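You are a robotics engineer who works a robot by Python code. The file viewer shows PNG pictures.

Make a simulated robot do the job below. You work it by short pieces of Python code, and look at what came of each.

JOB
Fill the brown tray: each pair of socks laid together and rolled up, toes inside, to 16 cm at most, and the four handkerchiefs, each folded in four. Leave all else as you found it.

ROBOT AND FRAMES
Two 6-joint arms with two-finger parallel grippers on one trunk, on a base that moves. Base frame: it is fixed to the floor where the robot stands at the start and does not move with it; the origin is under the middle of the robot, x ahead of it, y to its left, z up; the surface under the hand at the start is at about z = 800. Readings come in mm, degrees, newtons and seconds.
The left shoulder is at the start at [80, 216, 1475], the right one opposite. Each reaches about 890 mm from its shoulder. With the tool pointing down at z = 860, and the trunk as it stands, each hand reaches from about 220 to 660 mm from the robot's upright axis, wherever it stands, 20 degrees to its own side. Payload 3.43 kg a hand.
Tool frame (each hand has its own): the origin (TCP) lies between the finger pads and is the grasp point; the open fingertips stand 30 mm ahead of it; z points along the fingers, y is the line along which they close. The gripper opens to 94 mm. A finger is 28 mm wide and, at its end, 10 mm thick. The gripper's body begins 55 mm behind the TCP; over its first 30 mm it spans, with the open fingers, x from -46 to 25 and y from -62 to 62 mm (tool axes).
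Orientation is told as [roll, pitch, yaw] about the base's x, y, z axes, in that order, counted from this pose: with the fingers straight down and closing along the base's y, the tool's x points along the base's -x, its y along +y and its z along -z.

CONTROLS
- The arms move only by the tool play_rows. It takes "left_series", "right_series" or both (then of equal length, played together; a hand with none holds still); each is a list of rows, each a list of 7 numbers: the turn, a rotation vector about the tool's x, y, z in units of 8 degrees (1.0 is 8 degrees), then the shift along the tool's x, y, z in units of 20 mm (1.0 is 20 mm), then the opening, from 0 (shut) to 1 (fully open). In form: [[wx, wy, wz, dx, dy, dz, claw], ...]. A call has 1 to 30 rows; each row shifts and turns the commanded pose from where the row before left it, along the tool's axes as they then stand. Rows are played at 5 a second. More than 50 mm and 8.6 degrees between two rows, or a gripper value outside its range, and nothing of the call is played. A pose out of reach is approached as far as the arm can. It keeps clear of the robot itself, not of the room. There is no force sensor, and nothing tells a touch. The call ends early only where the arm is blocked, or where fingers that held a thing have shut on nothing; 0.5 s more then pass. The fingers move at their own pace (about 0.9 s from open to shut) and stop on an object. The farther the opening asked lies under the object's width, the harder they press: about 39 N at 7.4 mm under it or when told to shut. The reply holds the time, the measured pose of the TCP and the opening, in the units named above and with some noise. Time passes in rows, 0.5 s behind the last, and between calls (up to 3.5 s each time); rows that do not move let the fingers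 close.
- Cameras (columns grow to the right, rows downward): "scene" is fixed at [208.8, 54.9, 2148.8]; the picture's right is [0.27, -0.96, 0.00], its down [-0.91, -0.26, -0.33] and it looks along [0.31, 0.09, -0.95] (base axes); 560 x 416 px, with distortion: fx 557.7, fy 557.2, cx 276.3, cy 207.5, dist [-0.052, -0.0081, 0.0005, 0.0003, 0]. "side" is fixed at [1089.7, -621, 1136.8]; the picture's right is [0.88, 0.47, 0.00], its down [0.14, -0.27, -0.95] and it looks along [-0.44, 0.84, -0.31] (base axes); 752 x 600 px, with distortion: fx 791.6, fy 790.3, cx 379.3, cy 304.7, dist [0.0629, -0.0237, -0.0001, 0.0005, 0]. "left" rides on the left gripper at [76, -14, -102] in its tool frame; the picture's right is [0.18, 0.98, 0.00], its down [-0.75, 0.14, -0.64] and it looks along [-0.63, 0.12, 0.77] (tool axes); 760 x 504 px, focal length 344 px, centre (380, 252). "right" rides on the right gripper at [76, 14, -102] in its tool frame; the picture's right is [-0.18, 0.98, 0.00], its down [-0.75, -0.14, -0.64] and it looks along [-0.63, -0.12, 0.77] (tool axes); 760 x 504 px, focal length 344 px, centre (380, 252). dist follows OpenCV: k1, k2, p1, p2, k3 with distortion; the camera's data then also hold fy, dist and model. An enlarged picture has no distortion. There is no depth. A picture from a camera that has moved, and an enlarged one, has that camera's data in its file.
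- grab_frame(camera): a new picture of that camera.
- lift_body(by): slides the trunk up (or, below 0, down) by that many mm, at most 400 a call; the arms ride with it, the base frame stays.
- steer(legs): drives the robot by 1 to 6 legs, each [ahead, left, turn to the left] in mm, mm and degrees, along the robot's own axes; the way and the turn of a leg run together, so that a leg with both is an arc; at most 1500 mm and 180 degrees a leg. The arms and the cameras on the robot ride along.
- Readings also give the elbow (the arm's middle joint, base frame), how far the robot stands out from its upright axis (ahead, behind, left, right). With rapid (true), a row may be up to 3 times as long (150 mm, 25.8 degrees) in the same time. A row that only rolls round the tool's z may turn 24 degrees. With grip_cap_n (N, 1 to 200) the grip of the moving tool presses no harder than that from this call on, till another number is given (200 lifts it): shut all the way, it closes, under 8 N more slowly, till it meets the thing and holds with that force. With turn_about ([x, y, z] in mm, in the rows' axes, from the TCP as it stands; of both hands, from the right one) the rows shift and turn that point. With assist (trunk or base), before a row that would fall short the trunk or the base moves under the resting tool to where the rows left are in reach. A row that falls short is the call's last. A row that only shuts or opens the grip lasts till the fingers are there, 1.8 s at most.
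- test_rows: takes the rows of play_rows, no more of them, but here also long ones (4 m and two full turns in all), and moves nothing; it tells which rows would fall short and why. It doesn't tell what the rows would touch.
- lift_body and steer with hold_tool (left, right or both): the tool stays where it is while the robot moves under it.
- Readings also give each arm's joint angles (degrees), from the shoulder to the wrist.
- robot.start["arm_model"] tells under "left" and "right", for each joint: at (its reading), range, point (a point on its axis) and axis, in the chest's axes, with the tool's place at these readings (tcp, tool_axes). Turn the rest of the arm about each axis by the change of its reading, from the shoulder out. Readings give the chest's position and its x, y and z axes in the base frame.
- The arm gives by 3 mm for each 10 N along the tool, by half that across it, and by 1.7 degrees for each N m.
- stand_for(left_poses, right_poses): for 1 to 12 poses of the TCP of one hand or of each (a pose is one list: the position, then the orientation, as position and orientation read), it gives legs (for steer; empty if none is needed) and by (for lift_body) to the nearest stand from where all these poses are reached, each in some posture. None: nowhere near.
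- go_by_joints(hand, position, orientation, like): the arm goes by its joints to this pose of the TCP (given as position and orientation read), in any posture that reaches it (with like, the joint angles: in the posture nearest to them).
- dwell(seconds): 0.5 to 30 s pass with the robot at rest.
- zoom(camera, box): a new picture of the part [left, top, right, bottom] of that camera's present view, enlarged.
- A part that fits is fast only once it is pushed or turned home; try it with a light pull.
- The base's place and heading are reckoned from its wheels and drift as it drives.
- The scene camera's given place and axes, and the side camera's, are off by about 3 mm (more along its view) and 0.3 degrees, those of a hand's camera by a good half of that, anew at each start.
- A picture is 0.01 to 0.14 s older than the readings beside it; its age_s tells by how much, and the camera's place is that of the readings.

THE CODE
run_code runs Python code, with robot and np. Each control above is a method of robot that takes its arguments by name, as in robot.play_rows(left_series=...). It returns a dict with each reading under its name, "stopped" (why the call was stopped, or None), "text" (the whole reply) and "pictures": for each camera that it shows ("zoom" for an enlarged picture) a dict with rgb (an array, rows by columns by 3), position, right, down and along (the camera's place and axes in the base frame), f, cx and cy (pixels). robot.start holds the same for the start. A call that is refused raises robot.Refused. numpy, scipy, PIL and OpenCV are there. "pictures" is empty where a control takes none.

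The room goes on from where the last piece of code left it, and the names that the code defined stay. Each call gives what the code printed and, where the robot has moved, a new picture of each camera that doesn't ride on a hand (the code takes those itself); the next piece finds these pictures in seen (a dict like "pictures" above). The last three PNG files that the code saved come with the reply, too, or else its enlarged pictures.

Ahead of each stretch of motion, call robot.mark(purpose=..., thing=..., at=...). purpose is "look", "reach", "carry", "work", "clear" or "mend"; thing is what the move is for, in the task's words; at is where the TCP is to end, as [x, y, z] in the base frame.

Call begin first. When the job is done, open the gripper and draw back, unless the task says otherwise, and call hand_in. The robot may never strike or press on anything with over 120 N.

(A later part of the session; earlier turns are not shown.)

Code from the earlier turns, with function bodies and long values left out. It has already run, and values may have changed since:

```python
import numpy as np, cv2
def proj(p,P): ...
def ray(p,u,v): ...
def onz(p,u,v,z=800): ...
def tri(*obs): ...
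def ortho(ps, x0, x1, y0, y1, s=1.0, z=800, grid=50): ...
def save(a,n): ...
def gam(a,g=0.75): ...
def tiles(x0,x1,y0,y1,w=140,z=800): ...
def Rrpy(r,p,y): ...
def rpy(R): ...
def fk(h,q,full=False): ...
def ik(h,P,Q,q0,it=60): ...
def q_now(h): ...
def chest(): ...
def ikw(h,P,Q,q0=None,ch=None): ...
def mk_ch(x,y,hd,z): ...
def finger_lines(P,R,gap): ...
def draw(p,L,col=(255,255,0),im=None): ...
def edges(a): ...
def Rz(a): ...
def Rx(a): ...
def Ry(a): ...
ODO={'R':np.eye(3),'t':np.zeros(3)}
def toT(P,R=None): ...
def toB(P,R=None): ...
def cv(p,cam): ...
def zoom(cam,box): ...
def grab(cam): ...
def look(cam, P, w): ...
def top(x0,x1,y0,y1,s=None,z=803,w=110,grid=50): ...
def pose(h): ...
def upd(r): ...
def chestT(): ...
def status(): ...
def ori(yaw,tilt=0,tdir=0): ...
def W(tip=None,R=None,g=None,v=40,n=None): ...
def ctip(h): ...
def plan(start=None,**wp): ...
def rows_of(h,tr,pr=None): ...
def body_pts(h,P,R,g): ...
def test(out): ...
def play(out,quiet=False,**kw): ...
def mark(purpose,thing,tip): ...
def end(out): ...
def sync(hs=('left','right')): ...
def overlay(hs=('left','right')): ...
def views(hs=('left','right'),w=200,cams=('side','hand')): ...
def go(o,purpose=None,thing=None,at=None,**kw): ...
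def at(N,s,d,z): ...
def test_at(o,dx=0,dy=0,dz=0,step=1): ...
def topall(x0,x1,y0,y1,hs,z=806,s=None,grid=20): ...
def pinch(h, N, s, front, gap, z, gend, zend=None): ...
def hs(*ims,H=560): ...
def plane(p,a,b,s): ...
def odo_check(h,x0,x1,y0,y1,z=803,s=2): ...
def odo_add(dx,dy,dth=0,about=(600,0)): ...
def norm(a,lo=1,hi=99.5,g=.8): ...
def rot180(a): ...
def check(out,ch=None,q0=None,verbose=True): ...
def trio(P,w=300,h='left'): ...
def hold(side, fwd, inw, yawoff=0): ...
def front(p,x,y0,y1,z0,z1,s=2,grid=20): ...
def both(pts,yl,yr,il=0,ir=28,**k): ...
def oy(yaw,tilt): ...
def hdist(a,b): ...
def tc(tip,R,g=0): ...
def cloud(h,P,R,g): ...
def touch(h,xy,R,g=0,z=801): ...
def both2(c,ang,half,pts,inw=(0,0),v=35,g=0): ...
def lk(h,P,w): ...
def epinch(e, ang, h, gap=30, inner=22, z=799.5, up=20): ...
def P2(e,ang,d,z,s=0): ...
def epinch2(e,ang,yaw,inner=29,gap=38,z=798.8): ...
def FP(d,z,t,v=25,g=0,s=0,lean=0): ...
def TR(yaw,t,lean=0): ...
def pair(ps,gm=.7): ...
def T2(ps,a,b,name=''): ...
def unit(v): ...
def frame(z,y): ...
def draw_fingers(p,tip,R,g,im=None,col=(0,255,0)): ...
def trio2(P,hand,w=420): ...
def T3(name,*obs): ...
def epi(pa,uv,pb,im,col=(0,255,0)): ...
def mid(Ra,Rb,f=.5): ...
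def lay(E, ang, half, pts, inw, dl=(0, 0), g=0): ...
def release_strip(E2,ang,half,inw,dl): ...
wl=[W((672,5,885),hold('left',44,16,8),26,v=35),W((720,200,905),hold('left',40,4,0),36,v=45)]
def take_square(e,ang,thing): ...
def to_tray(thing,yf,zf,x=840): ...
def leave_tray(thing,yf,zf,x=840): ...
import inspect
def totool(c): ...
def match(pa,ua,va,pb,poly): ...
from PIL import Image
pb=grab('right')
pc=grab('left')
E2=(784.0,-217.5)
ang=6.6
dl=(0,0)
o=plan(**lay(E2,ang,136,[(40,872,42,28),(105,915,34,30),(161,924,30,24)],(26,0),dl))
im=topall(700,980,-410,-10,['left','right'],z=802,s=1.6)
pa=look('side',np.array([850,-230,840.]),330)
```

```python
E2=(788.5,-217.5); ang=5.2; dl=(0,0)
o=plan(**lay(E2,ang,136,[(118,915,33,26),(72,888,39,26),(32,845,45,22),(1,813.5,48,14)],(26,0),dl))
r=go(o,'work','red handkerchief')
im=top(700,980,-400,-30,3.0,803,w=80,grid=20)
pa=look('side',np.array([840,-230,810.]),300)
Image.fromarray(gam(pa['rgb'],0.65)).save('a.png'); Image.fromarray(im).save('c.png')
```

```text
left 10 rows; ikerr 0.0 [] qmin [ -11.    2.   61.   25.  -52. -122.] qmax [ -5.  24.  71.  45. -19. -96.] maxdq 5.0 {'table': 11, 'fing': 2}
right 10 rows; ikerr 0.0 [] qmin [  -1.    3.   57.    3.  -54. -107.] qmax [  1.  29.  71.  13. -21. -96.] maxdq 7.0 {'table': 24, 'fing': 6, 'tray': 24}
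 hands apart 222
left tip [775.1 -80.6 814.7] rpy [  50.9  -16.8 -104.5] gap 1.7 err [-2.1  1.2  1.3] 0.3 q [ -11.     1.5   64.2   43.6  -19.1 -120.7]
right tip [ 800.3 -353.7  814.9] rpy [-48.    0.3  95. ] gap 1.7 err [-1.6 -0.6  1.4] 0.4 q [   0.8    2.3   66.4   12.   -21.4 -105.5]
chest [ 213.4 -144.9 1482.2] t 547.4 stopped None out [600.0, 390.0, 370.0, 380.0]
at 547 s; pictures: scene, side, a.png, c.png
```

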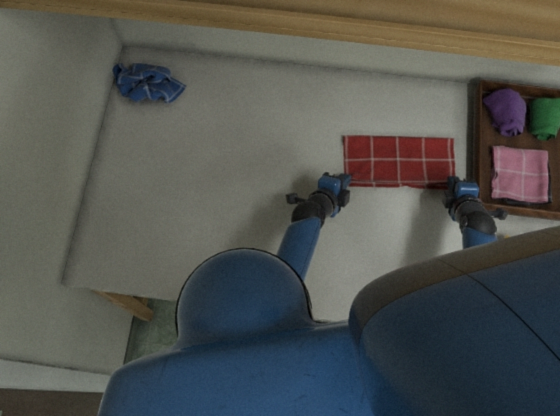

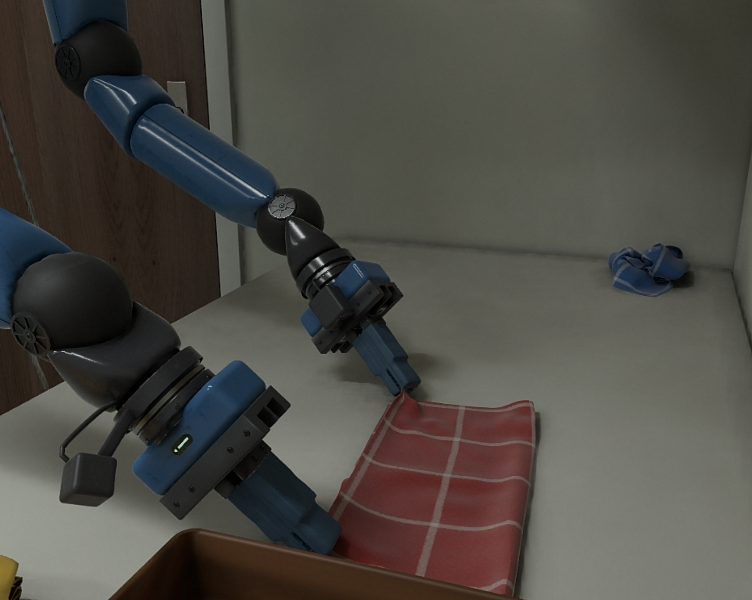

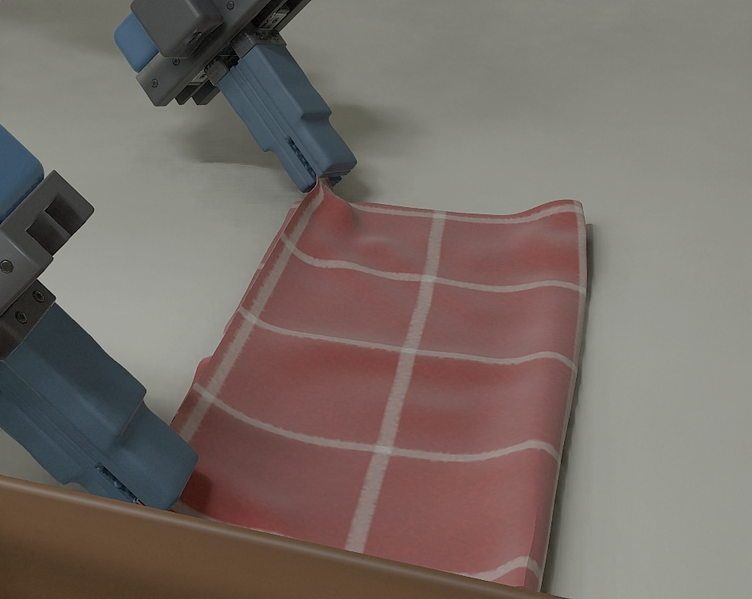

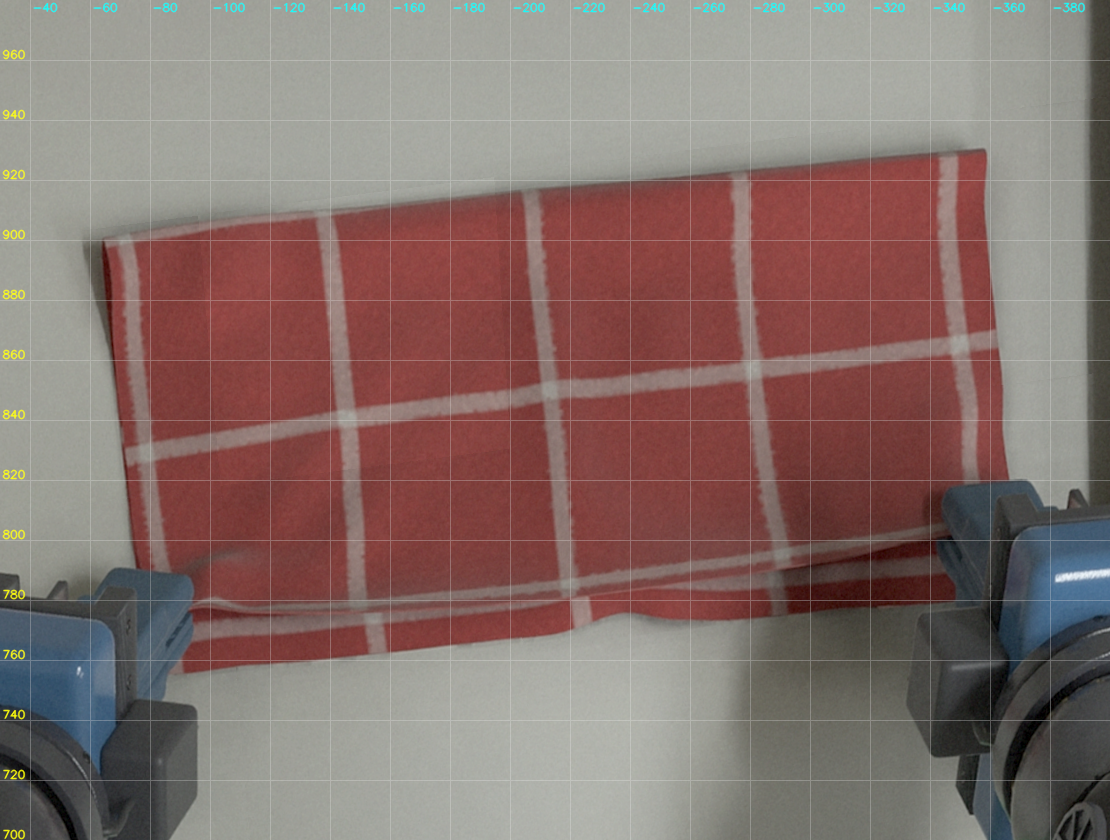

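```python
o=release_strip(E2,ang,136,(26,0),dl)
r=go(o,'clear','red handkerchief')
mark('reach','red handkerchief',[850,-350,840]) if False else None
im=top(700,980,-400,-30,3.0,803,w=80,grid=20)
pa=look('side',np.array([840,-230,810.]),300)
Image.fromarray(gam(pa['rgb'],0.65)).save('a.png'); Image.fromarray(im).save('c.png')
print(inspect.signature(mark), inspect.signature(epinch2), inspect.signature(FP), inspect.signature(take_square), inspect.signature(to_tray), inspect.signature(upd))
```

```text
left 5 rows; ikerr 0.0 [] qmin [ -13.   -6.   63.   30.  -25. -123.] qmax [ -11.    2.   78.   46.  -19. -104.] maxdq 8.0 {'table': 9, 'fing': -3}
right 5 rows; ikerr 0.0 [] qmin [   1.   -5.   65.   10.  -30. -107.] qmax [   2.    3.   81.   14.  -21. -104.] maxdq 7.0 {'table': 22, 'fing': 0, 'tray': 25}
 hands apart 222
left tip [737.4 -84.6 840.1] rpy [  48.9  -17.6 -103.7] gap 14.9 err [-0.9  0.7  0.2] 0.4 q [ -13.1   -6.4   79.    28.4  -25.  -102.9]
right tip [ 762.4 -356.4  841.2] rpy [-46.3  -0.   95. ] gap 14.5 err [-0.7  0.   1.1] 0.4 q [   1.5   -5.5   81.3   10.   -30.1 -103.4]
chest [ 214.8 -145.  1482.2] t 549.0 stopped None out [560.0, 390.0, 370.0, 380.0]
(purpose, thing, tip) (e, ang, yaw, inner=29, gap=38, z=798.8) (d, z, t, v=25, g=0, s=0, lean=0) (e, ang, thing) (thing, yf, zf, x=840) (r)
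at 549 s; pictures: scene, side, a.png, c.png
```

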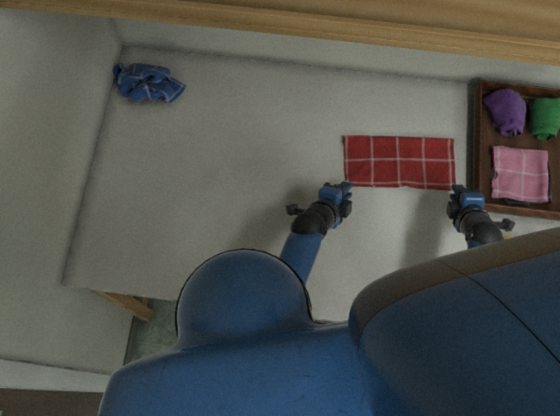

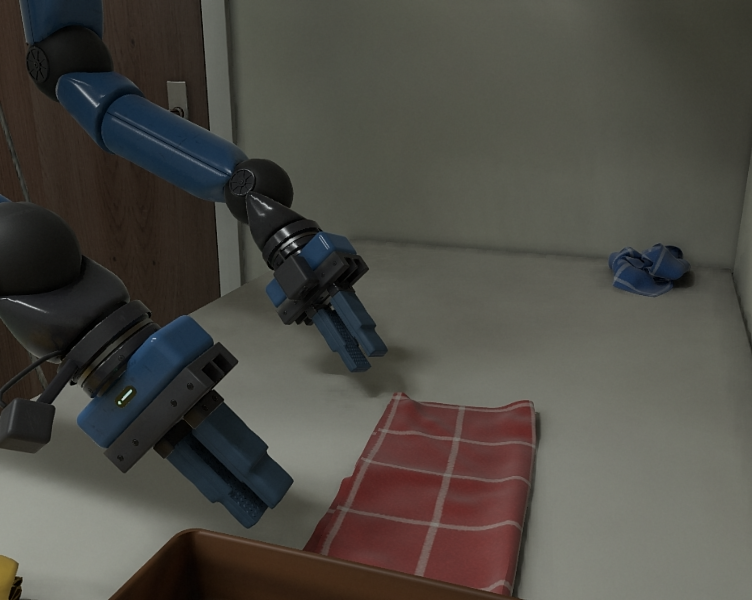

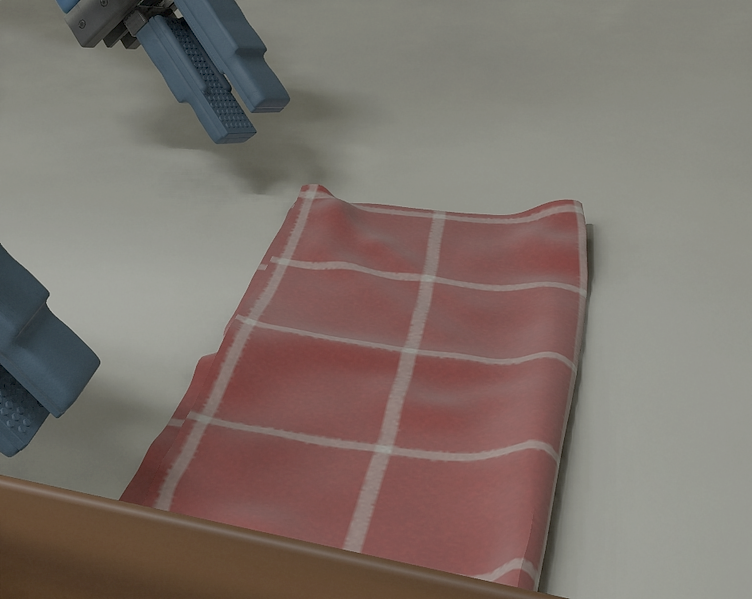

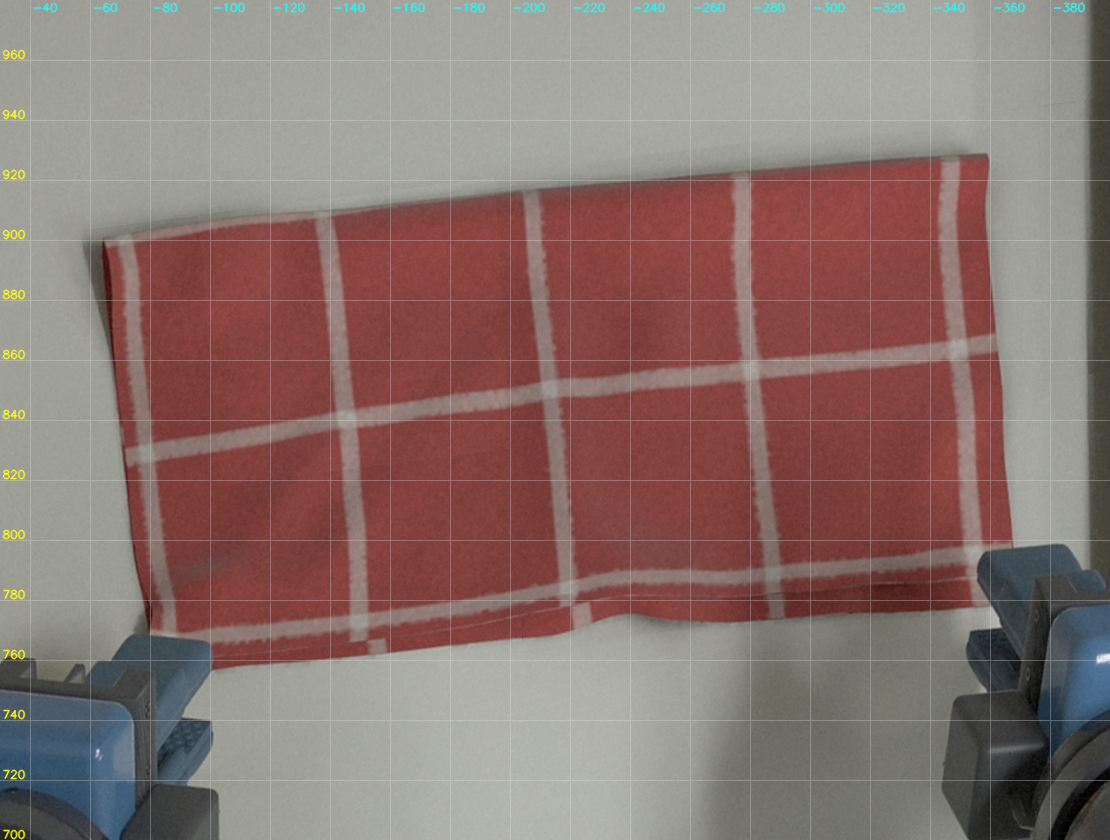

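```python
mark('reach','red handkerchief',np.array([851,-350,800.]))
r=robot.lift_body(by=-175,hold_tool='both'); upd(r); sync(); status()
e=(852.0,-363.0); ang=95.0
wr=[W((765,-350,868),ori(63,30,8),28,v=35),W(P2(e,ang,9,838),ori(ang-90,3,ang),38,v=35)]+epinch2(e,ang,ang-90,inner=28,z=798.5)[1:]+[W(P2(e,ang,29,815),ori(ang-90,0,0),0,v=12)]
for w in wr: print(np.round(w['tip'],1),np.round(w['R'][:,2],2),np.round(w['R'][:,1],2),w['g'],w['v'],w['n'])
wl=[W((690,5,885),hold('left',44,16,8),20,v=35),W((720,200,905),hold('left',40,4,0),30,v=35)]
o=plan(left=wl,right=wr); check(o)
```

```text
left tip [736.5 -84.4 841.7] rpy [  49.   -17.6 -103.8] gap 14.9 err [0. 0. 0.] 0.0 q [-13.1 -10.3 114.9  14.2 -55.  -85. ]
right tip [ 762.3 -356.5  841.4] rpy [-46.3  -0.   95. ] gap 14.5 err [0. 0. 0.] 0.0 q [  1.6  -7.9 115.3   5.7 -61.5 -97.6]
chest [ 213.7 -145.  1308. ] t 552.2 stopped None out [560.0, 390.0, 370.0, 380.0]
[ 765 -350  868] [ 0.5   0.07 -0.87] [-0.78  0.47 -0.41] 28 35 None
[ 851.2 -354.   838. ] [-0.    0.05 -1.  ] [-0.09  0.99  0.05] 38 35 None
[ 851.2 -354.   798.5] [-0.    0.04 -1.  ] [-0.09  1.    0.04] 38 9 None
[ 850.1 -341.1  798.5] [-0.01  0.06 -1.  ] [-0.09  0.99  0.06] 12 40 3
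[ 849.7 -337.1  798.5] [-0.01  0.06 -1.  ] [-0.09  0.99  0.06] 0 40 1
Traceback (most recent call last):
  File "code220", line 5, in <module>
    for w in wr: print(np.round(w['tip'],1),np.round(w['R'][:,2],2),np.round(w['R'][:,1],2),w['g'],w['v'],w['n'])
                       ~~~~~~~~^^^^^^^^^^^^
TypeError: unsupported operand type(s) for *: 'NoneType' and 'float'
at 552 s; pictures: scene, side
```

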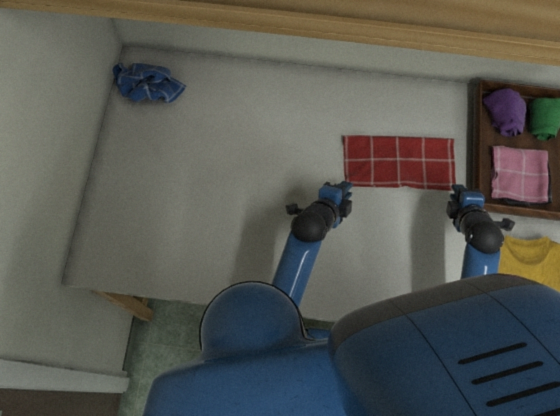

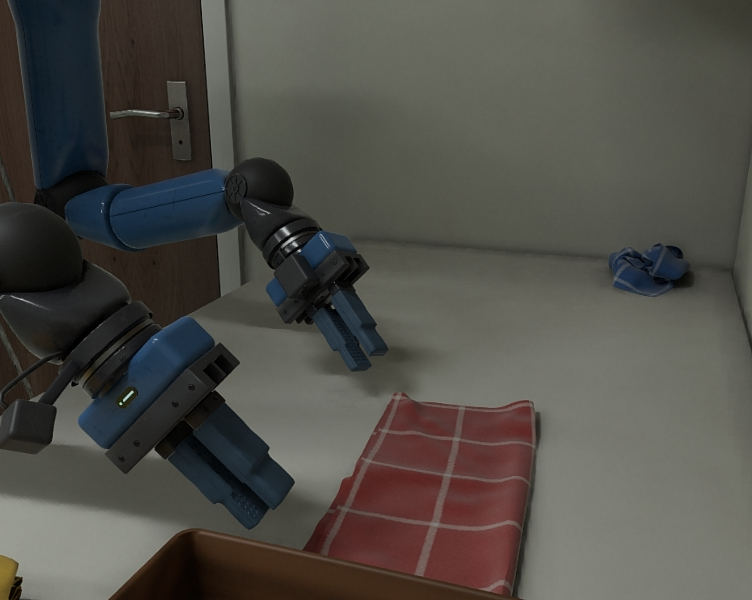

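```python
wr=[W((772,-350,870),ori(63,30,8),28,v=35),W(P2(e,ang,9,838),ori(ang-90,3,ang),38,v=35)]+epinch2(e,ang,ang-90,inner=28,z=798.5)[1:]+[W(P2(e,ang,29,815),None,0,v=12)]
wl=[W((690,5,885),hold('left',44,16,8),20,v=35),W((720,200,905),hold('left',40,4,0),30,v=35)]
o=plan(left=wl,right=wr); check(o)
```

```text
Traceback (most recent call last):
  File "code221", line 3, in <module>
    o=plan(left=wl,right=wr); check(o)
  File "code8", line 11, in plan
    assert len(wp[h])==K
           ^^^^^^^^^^^^^
AssertionError
at 552 s; pictures: none, as the robot has not moved
```

```python
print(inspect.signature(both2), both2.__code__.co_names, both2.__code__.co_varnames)
o=both2(wl,wr); check(o)
```

```text
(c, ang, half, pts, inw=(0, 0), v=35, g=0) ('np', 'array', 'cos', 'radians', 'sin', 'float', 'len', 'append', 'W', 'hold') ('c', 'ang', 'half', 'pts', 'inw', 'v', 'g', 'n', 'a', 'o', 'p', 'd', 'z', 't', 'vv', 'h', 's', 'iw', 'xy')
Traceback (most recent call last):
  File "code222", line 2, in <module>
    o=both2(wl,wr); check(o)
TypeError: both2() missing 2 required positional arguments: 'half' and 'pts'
at 552 s; pictures: none, as the robot has not moved
```

```python
ol=plan(left=wl); or_=plan(right=wr)
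print(type(ol), ol.keys() if isinstance(ol,dict) else None, len(ol['left']), len(or_['right']), type(ol['left']), ol['left'][-1])
def merge2(wl,wr):
    a=plan(left=wl)['left']; b=plan(right=wr)['right']
    n=max(len(a),len(b))
    return dict(left=list(a)+[a[-1]]*(n-len(a)), right=list(b)+[b[-1]]*(n-len(b)))
o=merge2(wl,wr); check(o)
```

```text
<class 'dict'> dict_keys(['left']) 9 24 <class 'list'> [array([700.76, 202.09, 927.93]), array([[ 0.04,  0.77,  0.64],
       [ 1.  ,  0.  , -0.07],
       [-0.05,  0.64, -0.76]]), 0.3191489361702128]
left 24 rows; ikerr 0.0 [] qmin [ -12.  -17.  122.    7.  -88. -114.] qmax [ 28.  -2. 133.  21. -60. -82.] maxdq 7.0 {'table': 62, 'fing': 42}
right 24 rows; ikerr 0.0 [] qmin [  -2.   -5.   61.   -1. -103.  -89.] qmax [  1.  36. 117.   4. -69.  -3.] maxdq 8.0 {'table': 69, 'fing': -2, 'tray': 19}
 hands apart 234
at 552 s; pictures: none, as the robot has not moved
```

```python
r=go(o,'reach','red handkerchief',P2(e,ang,29,815))
pa=look('side',np.array([850,-335,825.]),170); pb=zoom('right',[230,40,530,240])
im=top(700,980,-400,-30,3.0,803,w=80,grid=20)
Image.fromarray(gam(pa['rgb'],0.65)).save('a.png'); Image.fromarray(gam(pb['rgb'],0.65)).save('b.png'); Image.fromarray(im).save('c.png')
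```

```text
left 24 rows; ikerr 0.0 [] qmin [ -12.  -17.  122.    7.  -88. -114.] qmax [ 28.  -2. 133.  21. -60. -82.] maxdq 7.0 {'table': 62, 'fing': 42}
right 24 rows; ikerr 0.0 [] qmin [  -2.   -5.   61.   -1. -103.  -89.] qmax [  1.  36. 117.   4. -69.  -3.] maxdq 8.0 {'table': 69, 'fing': -2, 'tray': 19}
 hands apart 234
left tip [720.7 199.9 904.2] rpy [ 39.7  -3.1 -92.5] gap 31.0 err [ 0.9 -0.1 -0.7] 0.4 q [  28.2   -1.9  124.6   21.   -88.1 -113.3]
right tip [ 849.2 -334.5  814.2] rpy [3.5 0.  4.9] gap 6.3 err [-0.3 -0.4 -0.8] 0.1 q [ -1.6  35.2  64.3   3.6 -99.6  -3. ]
chest [ 213.6 -144.9 1308. ] t 558.1 stopped None out [680.0, 390.0, 460.0, 380.0]
at 558 s; pictures: scene, side, a.png, b.png, c.png
```

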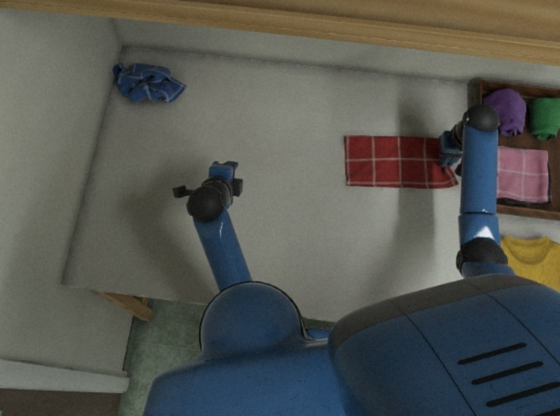

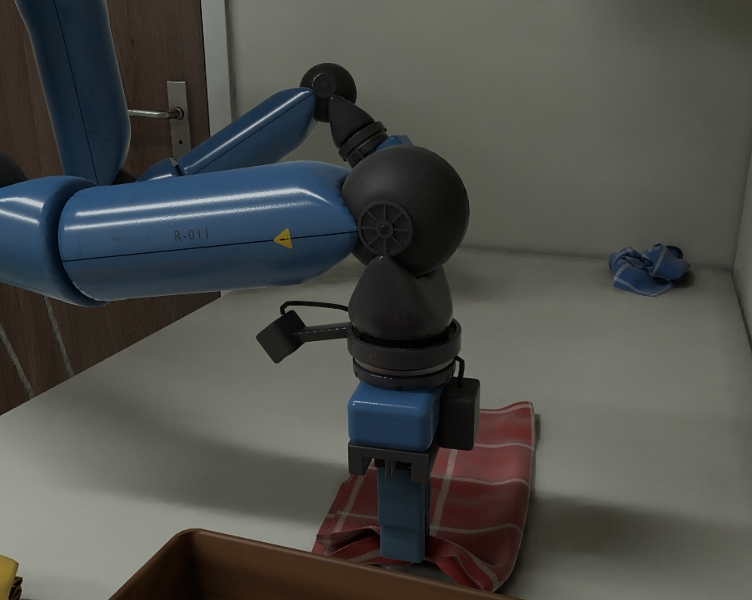

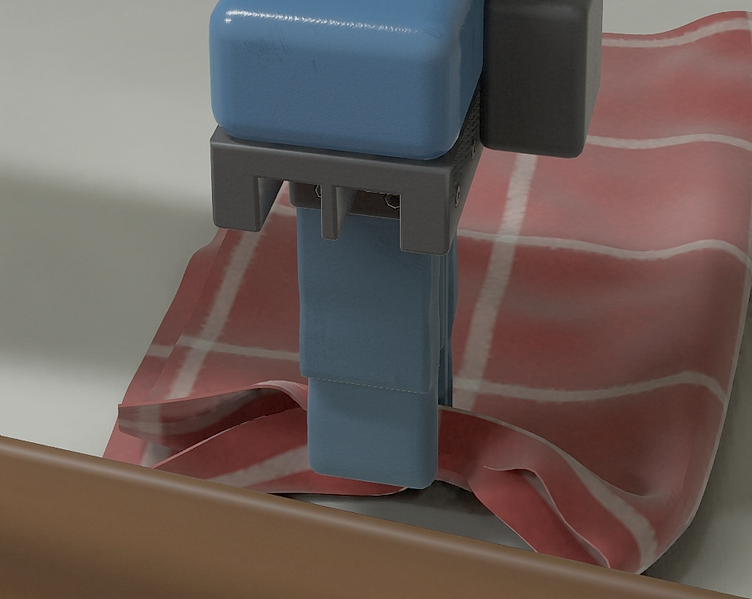

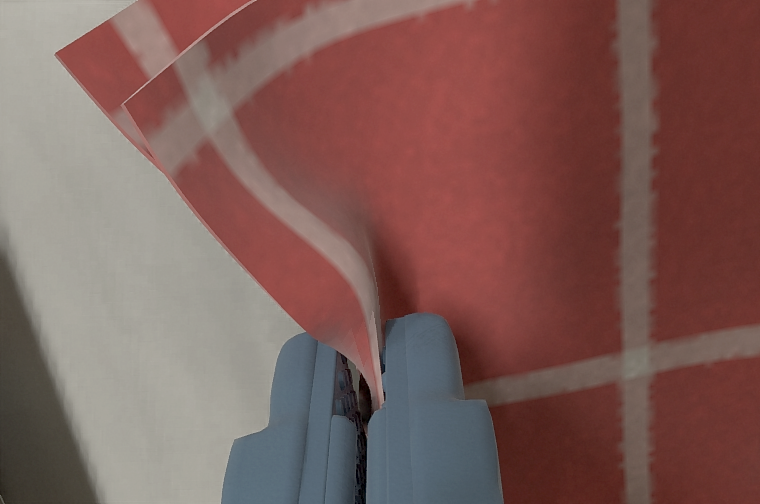

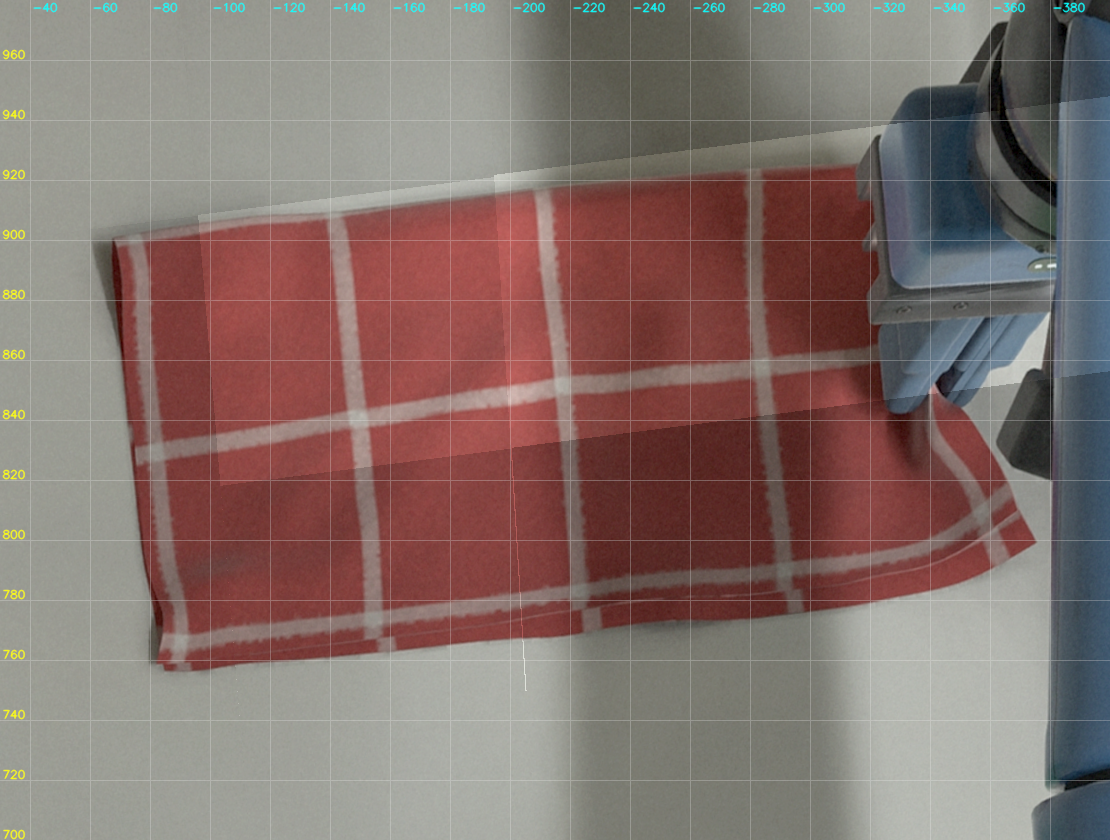

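```python
f0=(828.5,-97.0); fa=-85.0
wr=[FP(233,846,3,20),FP(194,874,10,lean=3),FP(132,886,17,lean=4),FP(78,874,23,lean=3),FP(36,843,29,20),FP(1,815,33,14)]
for w in wr: print(np.round(w['tip'],1),np.round(w['R'][:,2],2),np.round(w['R'][:,1],2))
o=plan(right=wr); check(o)
```

```text
[ 848.8 -329.1  846. ] [ 0.   -0.05 -1.  ] [-0.09  0.99 -0.05]
[ 845.4 -290.3  874. ] [ 0.07 -0.17 -0.98] [-0.08  0.98 -0.17]
[ 840.  -228.5  886. ] [ 0.09 -0.29 -0.95] [-0.06  0.95 -0.29]
[ 835.3 -174.7  874. ] [ 0.08 -0.39 -0.92] [-0.06  0.92 -0.39]
[ 831.6 -132.9  843. ] [ 0.04 -0.48 -0.87] [-0.08  0.87 -0.48]
[828.6 -98.  815. ] [ 0.05 -0.54 -0.84] [-0.07  0.84 -0.54]
right 15 rows; ikerr 34.3 [11, 12, 13, 14] qmin [ -37.   35.    5.  -26. -109.   -2.] qmax [ -4.  65.  75.  -0. -85.  37.] maxdq 29.0 {'table': 52, 'fing': 9, 'tray': 63}
at 558 s; pictures: none, as the robot has not moved
```

```python
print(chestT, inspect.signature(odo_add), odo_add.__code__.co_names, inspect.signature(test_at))
ch=np.array([213.6,-45.0,1308.0])
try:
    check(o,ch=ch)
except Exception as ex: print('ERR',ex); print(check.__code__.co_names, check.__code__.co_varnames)
pl=grab('left'); Image.fromarray(gam(pl['rgb'],0.7)).save('a.png')
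```

```text
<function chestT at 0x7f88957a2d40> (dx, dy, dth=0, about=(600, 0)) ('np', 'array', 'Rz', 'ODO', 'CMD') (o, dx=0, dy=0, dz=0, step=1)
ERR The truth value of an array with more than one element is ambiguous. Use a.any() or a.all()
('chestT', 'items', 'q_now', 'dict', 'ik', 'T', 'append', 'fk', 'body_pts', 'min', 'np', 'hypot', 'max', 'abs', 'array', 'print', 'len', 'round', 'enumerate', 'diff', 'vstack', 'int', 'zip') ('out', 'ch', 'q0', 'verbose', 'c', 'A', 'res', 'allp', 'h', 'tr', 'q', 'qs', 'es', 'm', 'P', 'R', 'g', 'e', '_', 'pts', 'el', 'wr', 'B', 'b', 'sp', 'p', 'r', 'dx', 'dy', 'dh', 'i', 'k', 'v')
at 558 s; pictures: a.png
```

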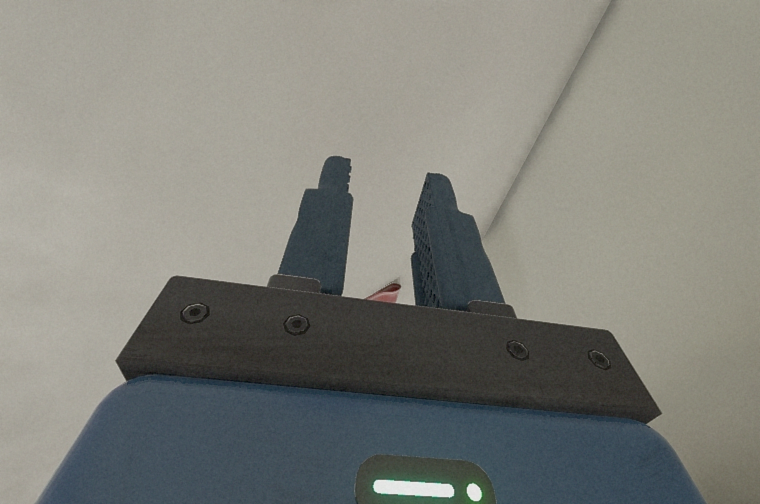

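```python
c_,A_=chestT(); print(c_,np.round(A_,3)); print(ODO)
rel=[W(P2(f0,fa,1,815),ori(fa+90,32,fa),14,n=2),FP(-14,816,28,12,g=16),FP(-28,826,21,16,g=18),FP(-22,862,9,22,g=24,lean=3)]
o_all=plan(right=wr+rel)
check(o_all,ch=(c_+np.array([0,110,0]),A_))
print(test_at(o_all,dy=110))
```

```text
[ 213.59 -144.86 1308.  ] [[ 1.    0.01  0.  ]
 [-0.01  1.    0.  ]
 [-0.    0.    1.  ]]
{'R': array([[1., 0., 0.],
       [0., 1., 0.],
       [0., 0., 1.]]), 't': array([-2.5,  2.5,  0. ])}
right 21 rows; ikerr 0.0 [] qmin [ -28.   33.   40.  -30. -109.  -13.] qmax [  8.  45.  80.  -0. -98.  22.] maxdq 11.0 {'table': 52, 'fing': 6, 'tray': 63}
every row is in reach
at 558 s; pictures: scene, side
```

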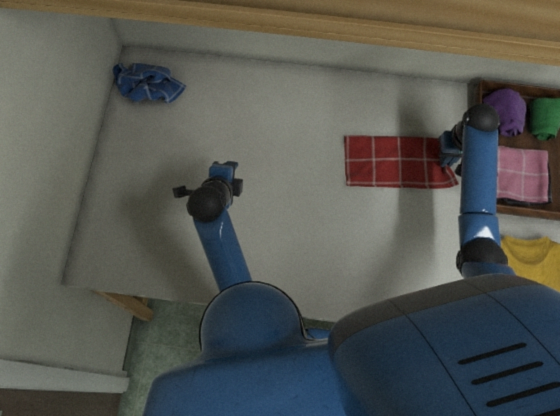

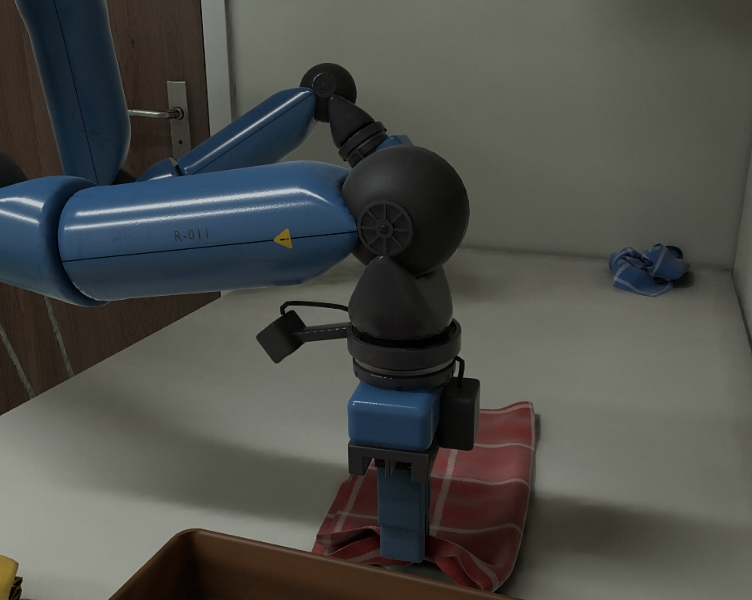

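```python
tipc=np.array([849.2,-334.5,814.2])
ref1=look('side',tipc+np.array([0,0,30]),130); ref2=look('scene',tipc+np.array([0,0,50]),200)
mark('work','red handkerchief',np.array([828.6,-98,815.]))
r=robot.steer(legs=[[-1,110,0]],hold_tool='right'); upd(r); status()
n1=look('side',tipc+np.array([0,0,30]),130); n2=look('scene',tipc+np.array([0,0,50]),200)
Image.fromarray(np.hstack([gam(ref1['rgb'],0.7),gam(n1['rgb'],0.7)])).save('a.png')
Image.fromarray(np.hstack([gam(ref2['rgb'],0.7),gam(n2['rgb'],0.7)])).save('b.png')
```

```text
left tip [722.9 308.3 903.6] rpy [ 39.7  -3.1 -92.6] gap 31.0 err [  3.  108.3  -1.3] 0.4 q [  28.2   -1.9  124.5   21.   -88.  -113.3]
right tip [ 849.1 -336.8  814.4] rpy [3.5 0.  4.7] gap 6.3 err [-0.4 -2.7 -0.6] 0.3 q [  9.6  37.   61.2   3.5 -99.  -14.3]
chest [ 214.3  -34.8 1308. ] t 560.8 stopped None out [690.0, 390.0, 460.0, 370.0]
at 561 s; pictures: scene, side, a.png, b.png
```

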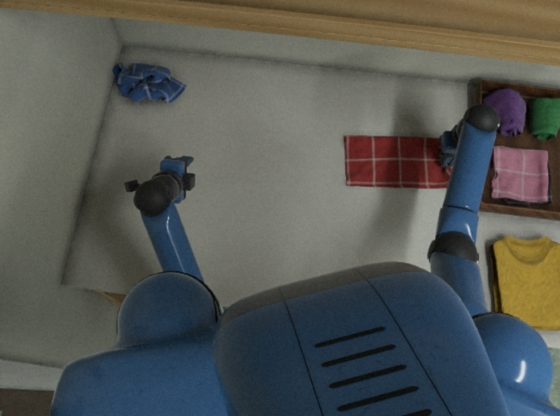

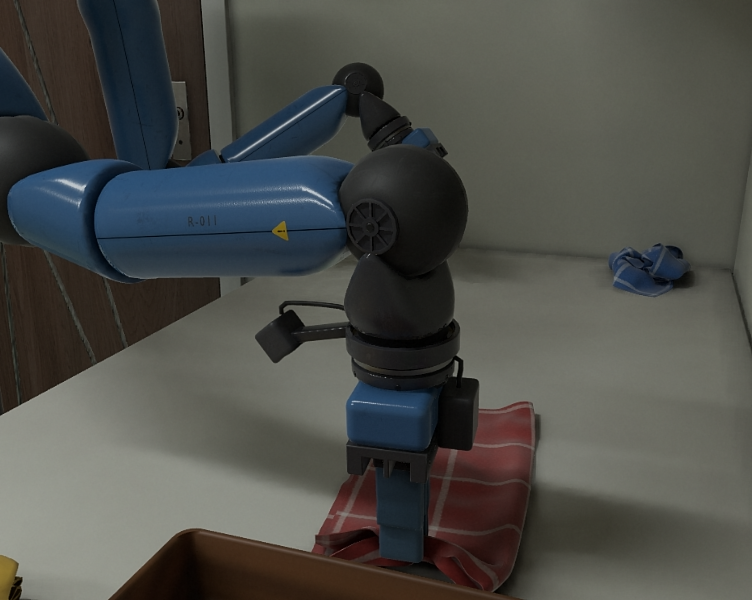

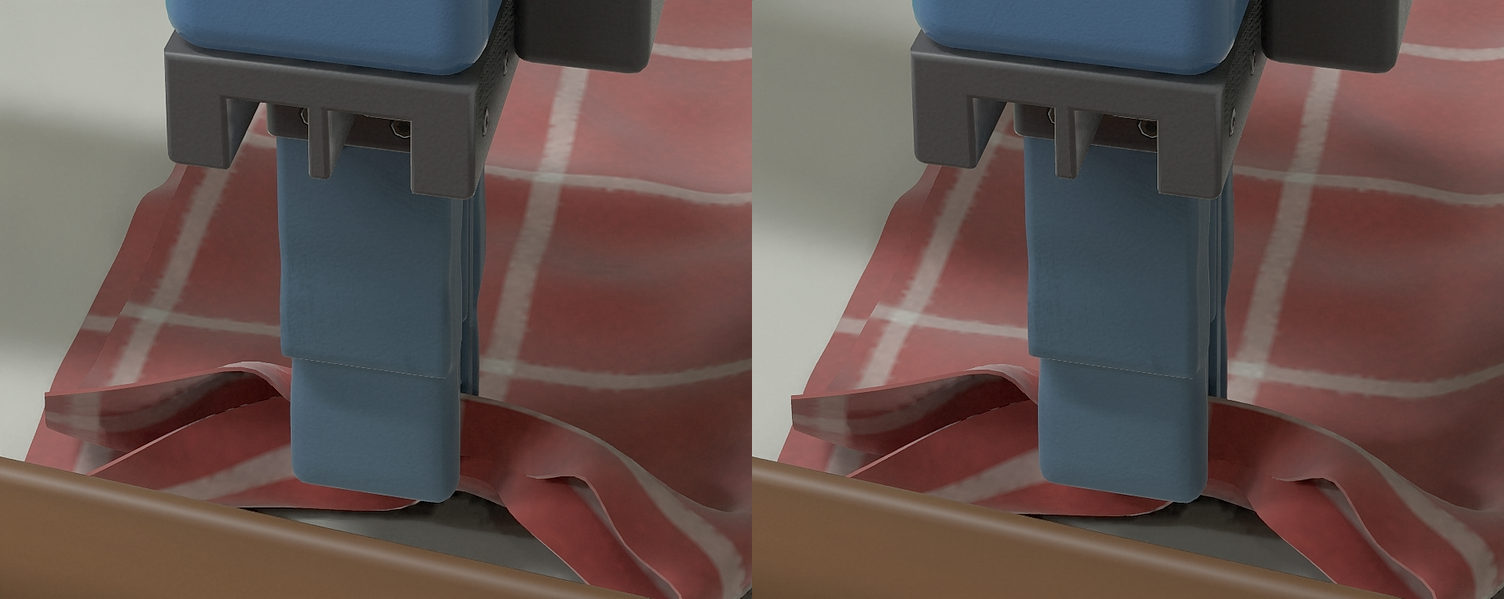

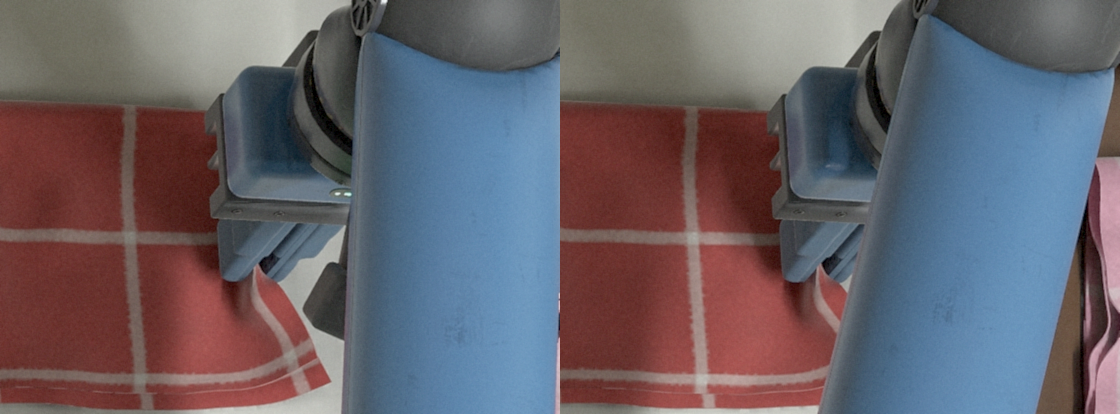

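```python
sync(); odo_add(-0.6,1.4); status()
f0=(828.0,-98.0); fa=-85.0
wr=[FP(233,846,3,20),FP(194,874,10,lean=3),FP(132,886,17,lean=4),FP(78,874,23,lean=3),FP(36,843,29,20),FP(1,815,33,14)]
o=plan(right=wr)
r=go(o,'work','red handkerchief')
pa=look('side',np.array([830,-160,820.]),260); pb=grab('right')
im=top(700,980,-300,0,3.0,805,w=80,grid=20)
Image.fromarray(gam(pa['rgb'],0.65)).save('a.png'); Image.fromarray(gam(pb['rgb'],0.65)).save('b.png'); Image.fromarray(im).save('c.png')
```

```text
left tip [722.3 309.7 903.6] rpy [ 39.7  -3.1 -92.6] gap 31.0 err [0. 0. 0.] 0.0 q [  28.2   -1.9  124.5   21.   -88.  -113.3]
right tip [ 848.5 -335.4  814.4] rpy [3.5 0.  4.7] gap 6.3 err [0. 0. 0.] 0.0 q [  9.6  37.   61.2   3.5 -99.  -14.3]
chest [ 213.7  -33.4 1308. ] t 560.8 stopped None out [690.0, 390.0, 460.0, 370.0]
right 15 rows; ikerr 0.0 [] qmin [ -28.   33.   40.  -30. -109.  -13.] qmax [  8.  45.  80.  -0. -98.  22.] maxdq 6.0 {'table': 52, 'fing': 9, 'tray': 62}
left tip [722.3 309.5 903.5] rpy [ 39.7  -3.1 -92.6] gap 31.0 err [ 0.1 -0.2 -0.1] 0.0 q [  28.2   -1.9  124.5   21.   -88.  -113.3]
right tip [828.6 -99.1 815.4] rpy [-32.7   0.1   4.8] gap 6.3 err [ 0.6 -0.3  0.4] 0.4 q [-28.4  44.9  40.1 -30.1 -98.   22.1]
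chest [ 213.8  -33.6 1308. ] t 564.1 stopped None out [660.0, 390.0, 460.0, 370.0]
at 564 s; pictures: scene, side, a.png, b.png, c.png
```

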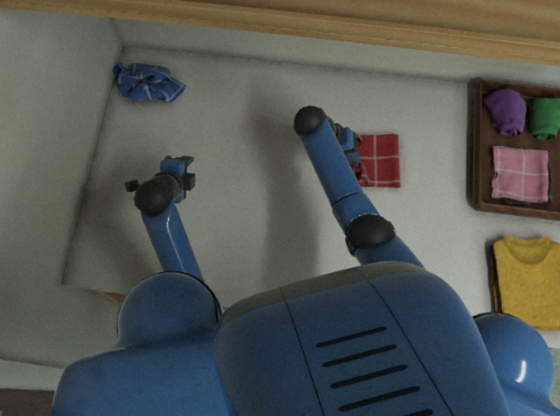

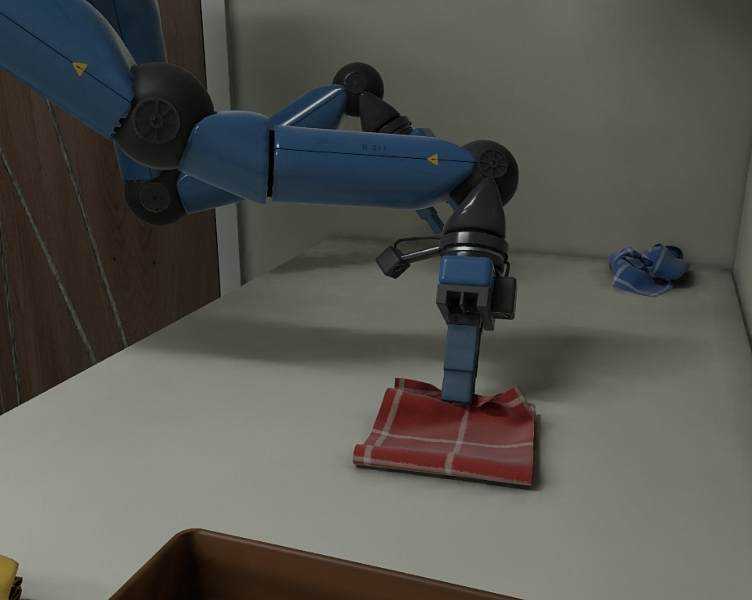

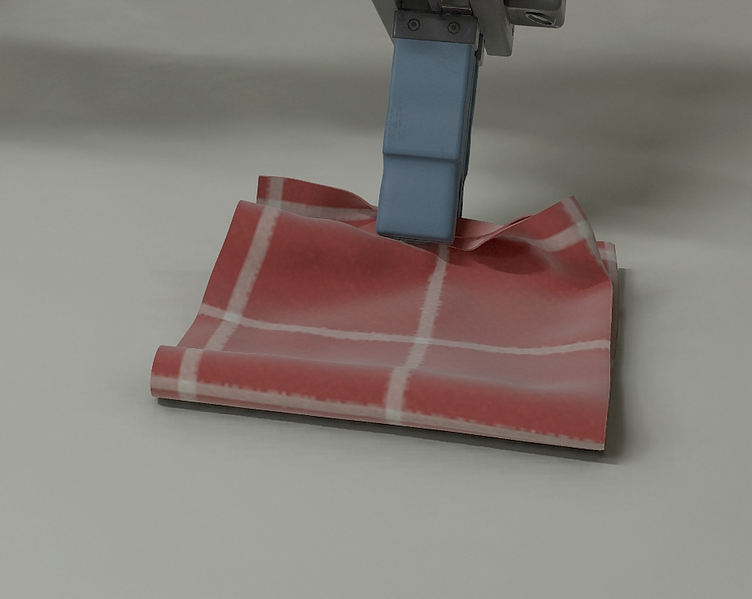

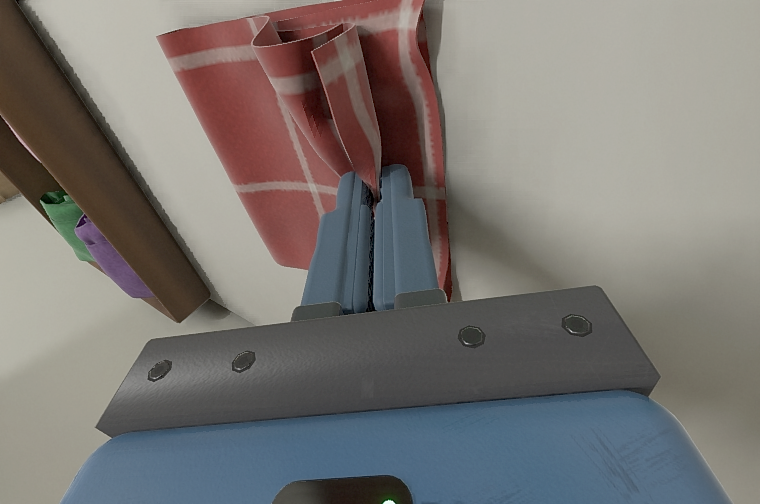

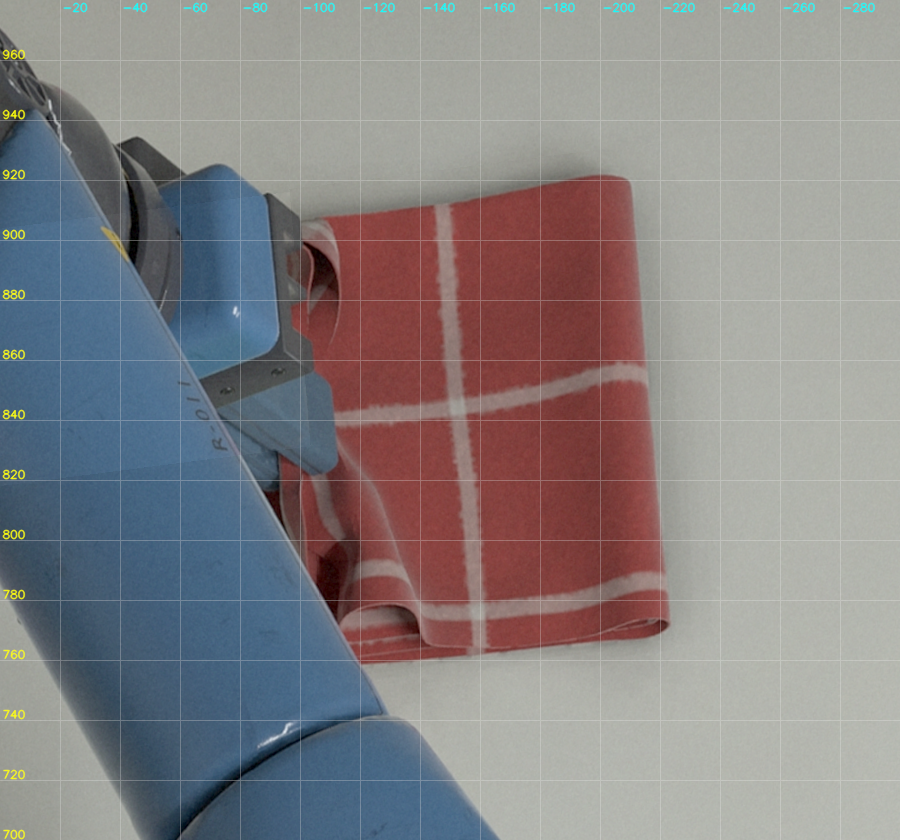

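```python
rel=[W(P2(f0,fa,1,815),ori(fa+90,32,fa),14,n=2),FP(-14,816,28,12,g=16),FP(-28,826,21,16,g=18),FP(-22,862,9,22,g=24,lean=3)]
o=plan(right=rel)
r=go(o,'clear','red handkerchief')
pa=look('side',np.array([830,-150,815.]),240); pb=grab('right')
im=top(700,980,-300,0,3.0,807,w=80,grid=20)
Image.fromarray(gam(pa['rgb'],0.65)).save('a.png'); Image.fromarray(gam(pb['rgb'],0.65)).save('b.png'); Image.fromarray(im).save('c.png')
```

```text
right 6 rows; ikerr 0.0 [] qmin [ -28.   36.   41.  -30. -106.   14.] qmax [-23.  45.  70. -10. -98.  22.] maxdq 11.0 {'table': 53, 'fing': 5}
left tip [722.4 309.5 903.5] rpy [ 39.7  -3.1 -92.6] gap 31.0 err [ 0.2 -0.1 -0.1] 0.0 q [  28.2   -1.9  124.5   21.   -88.  -113.3]
right tip [825.6 -76.2 862. ] rpy [-8.9 -3.   5.2] gap 24.4 err [-0.5 -0.2  0. ] 0.2 q [ -22.5   36.3   70.5   -9.8 -106.2   14.2]
chest [ 213.9  -33.6 1308. ] t 566.1 stopped None out [650.0, 390.0, 460.0, 370.0]
at 566 s; pictures: scene, side, a.png, b.png, c.png
```

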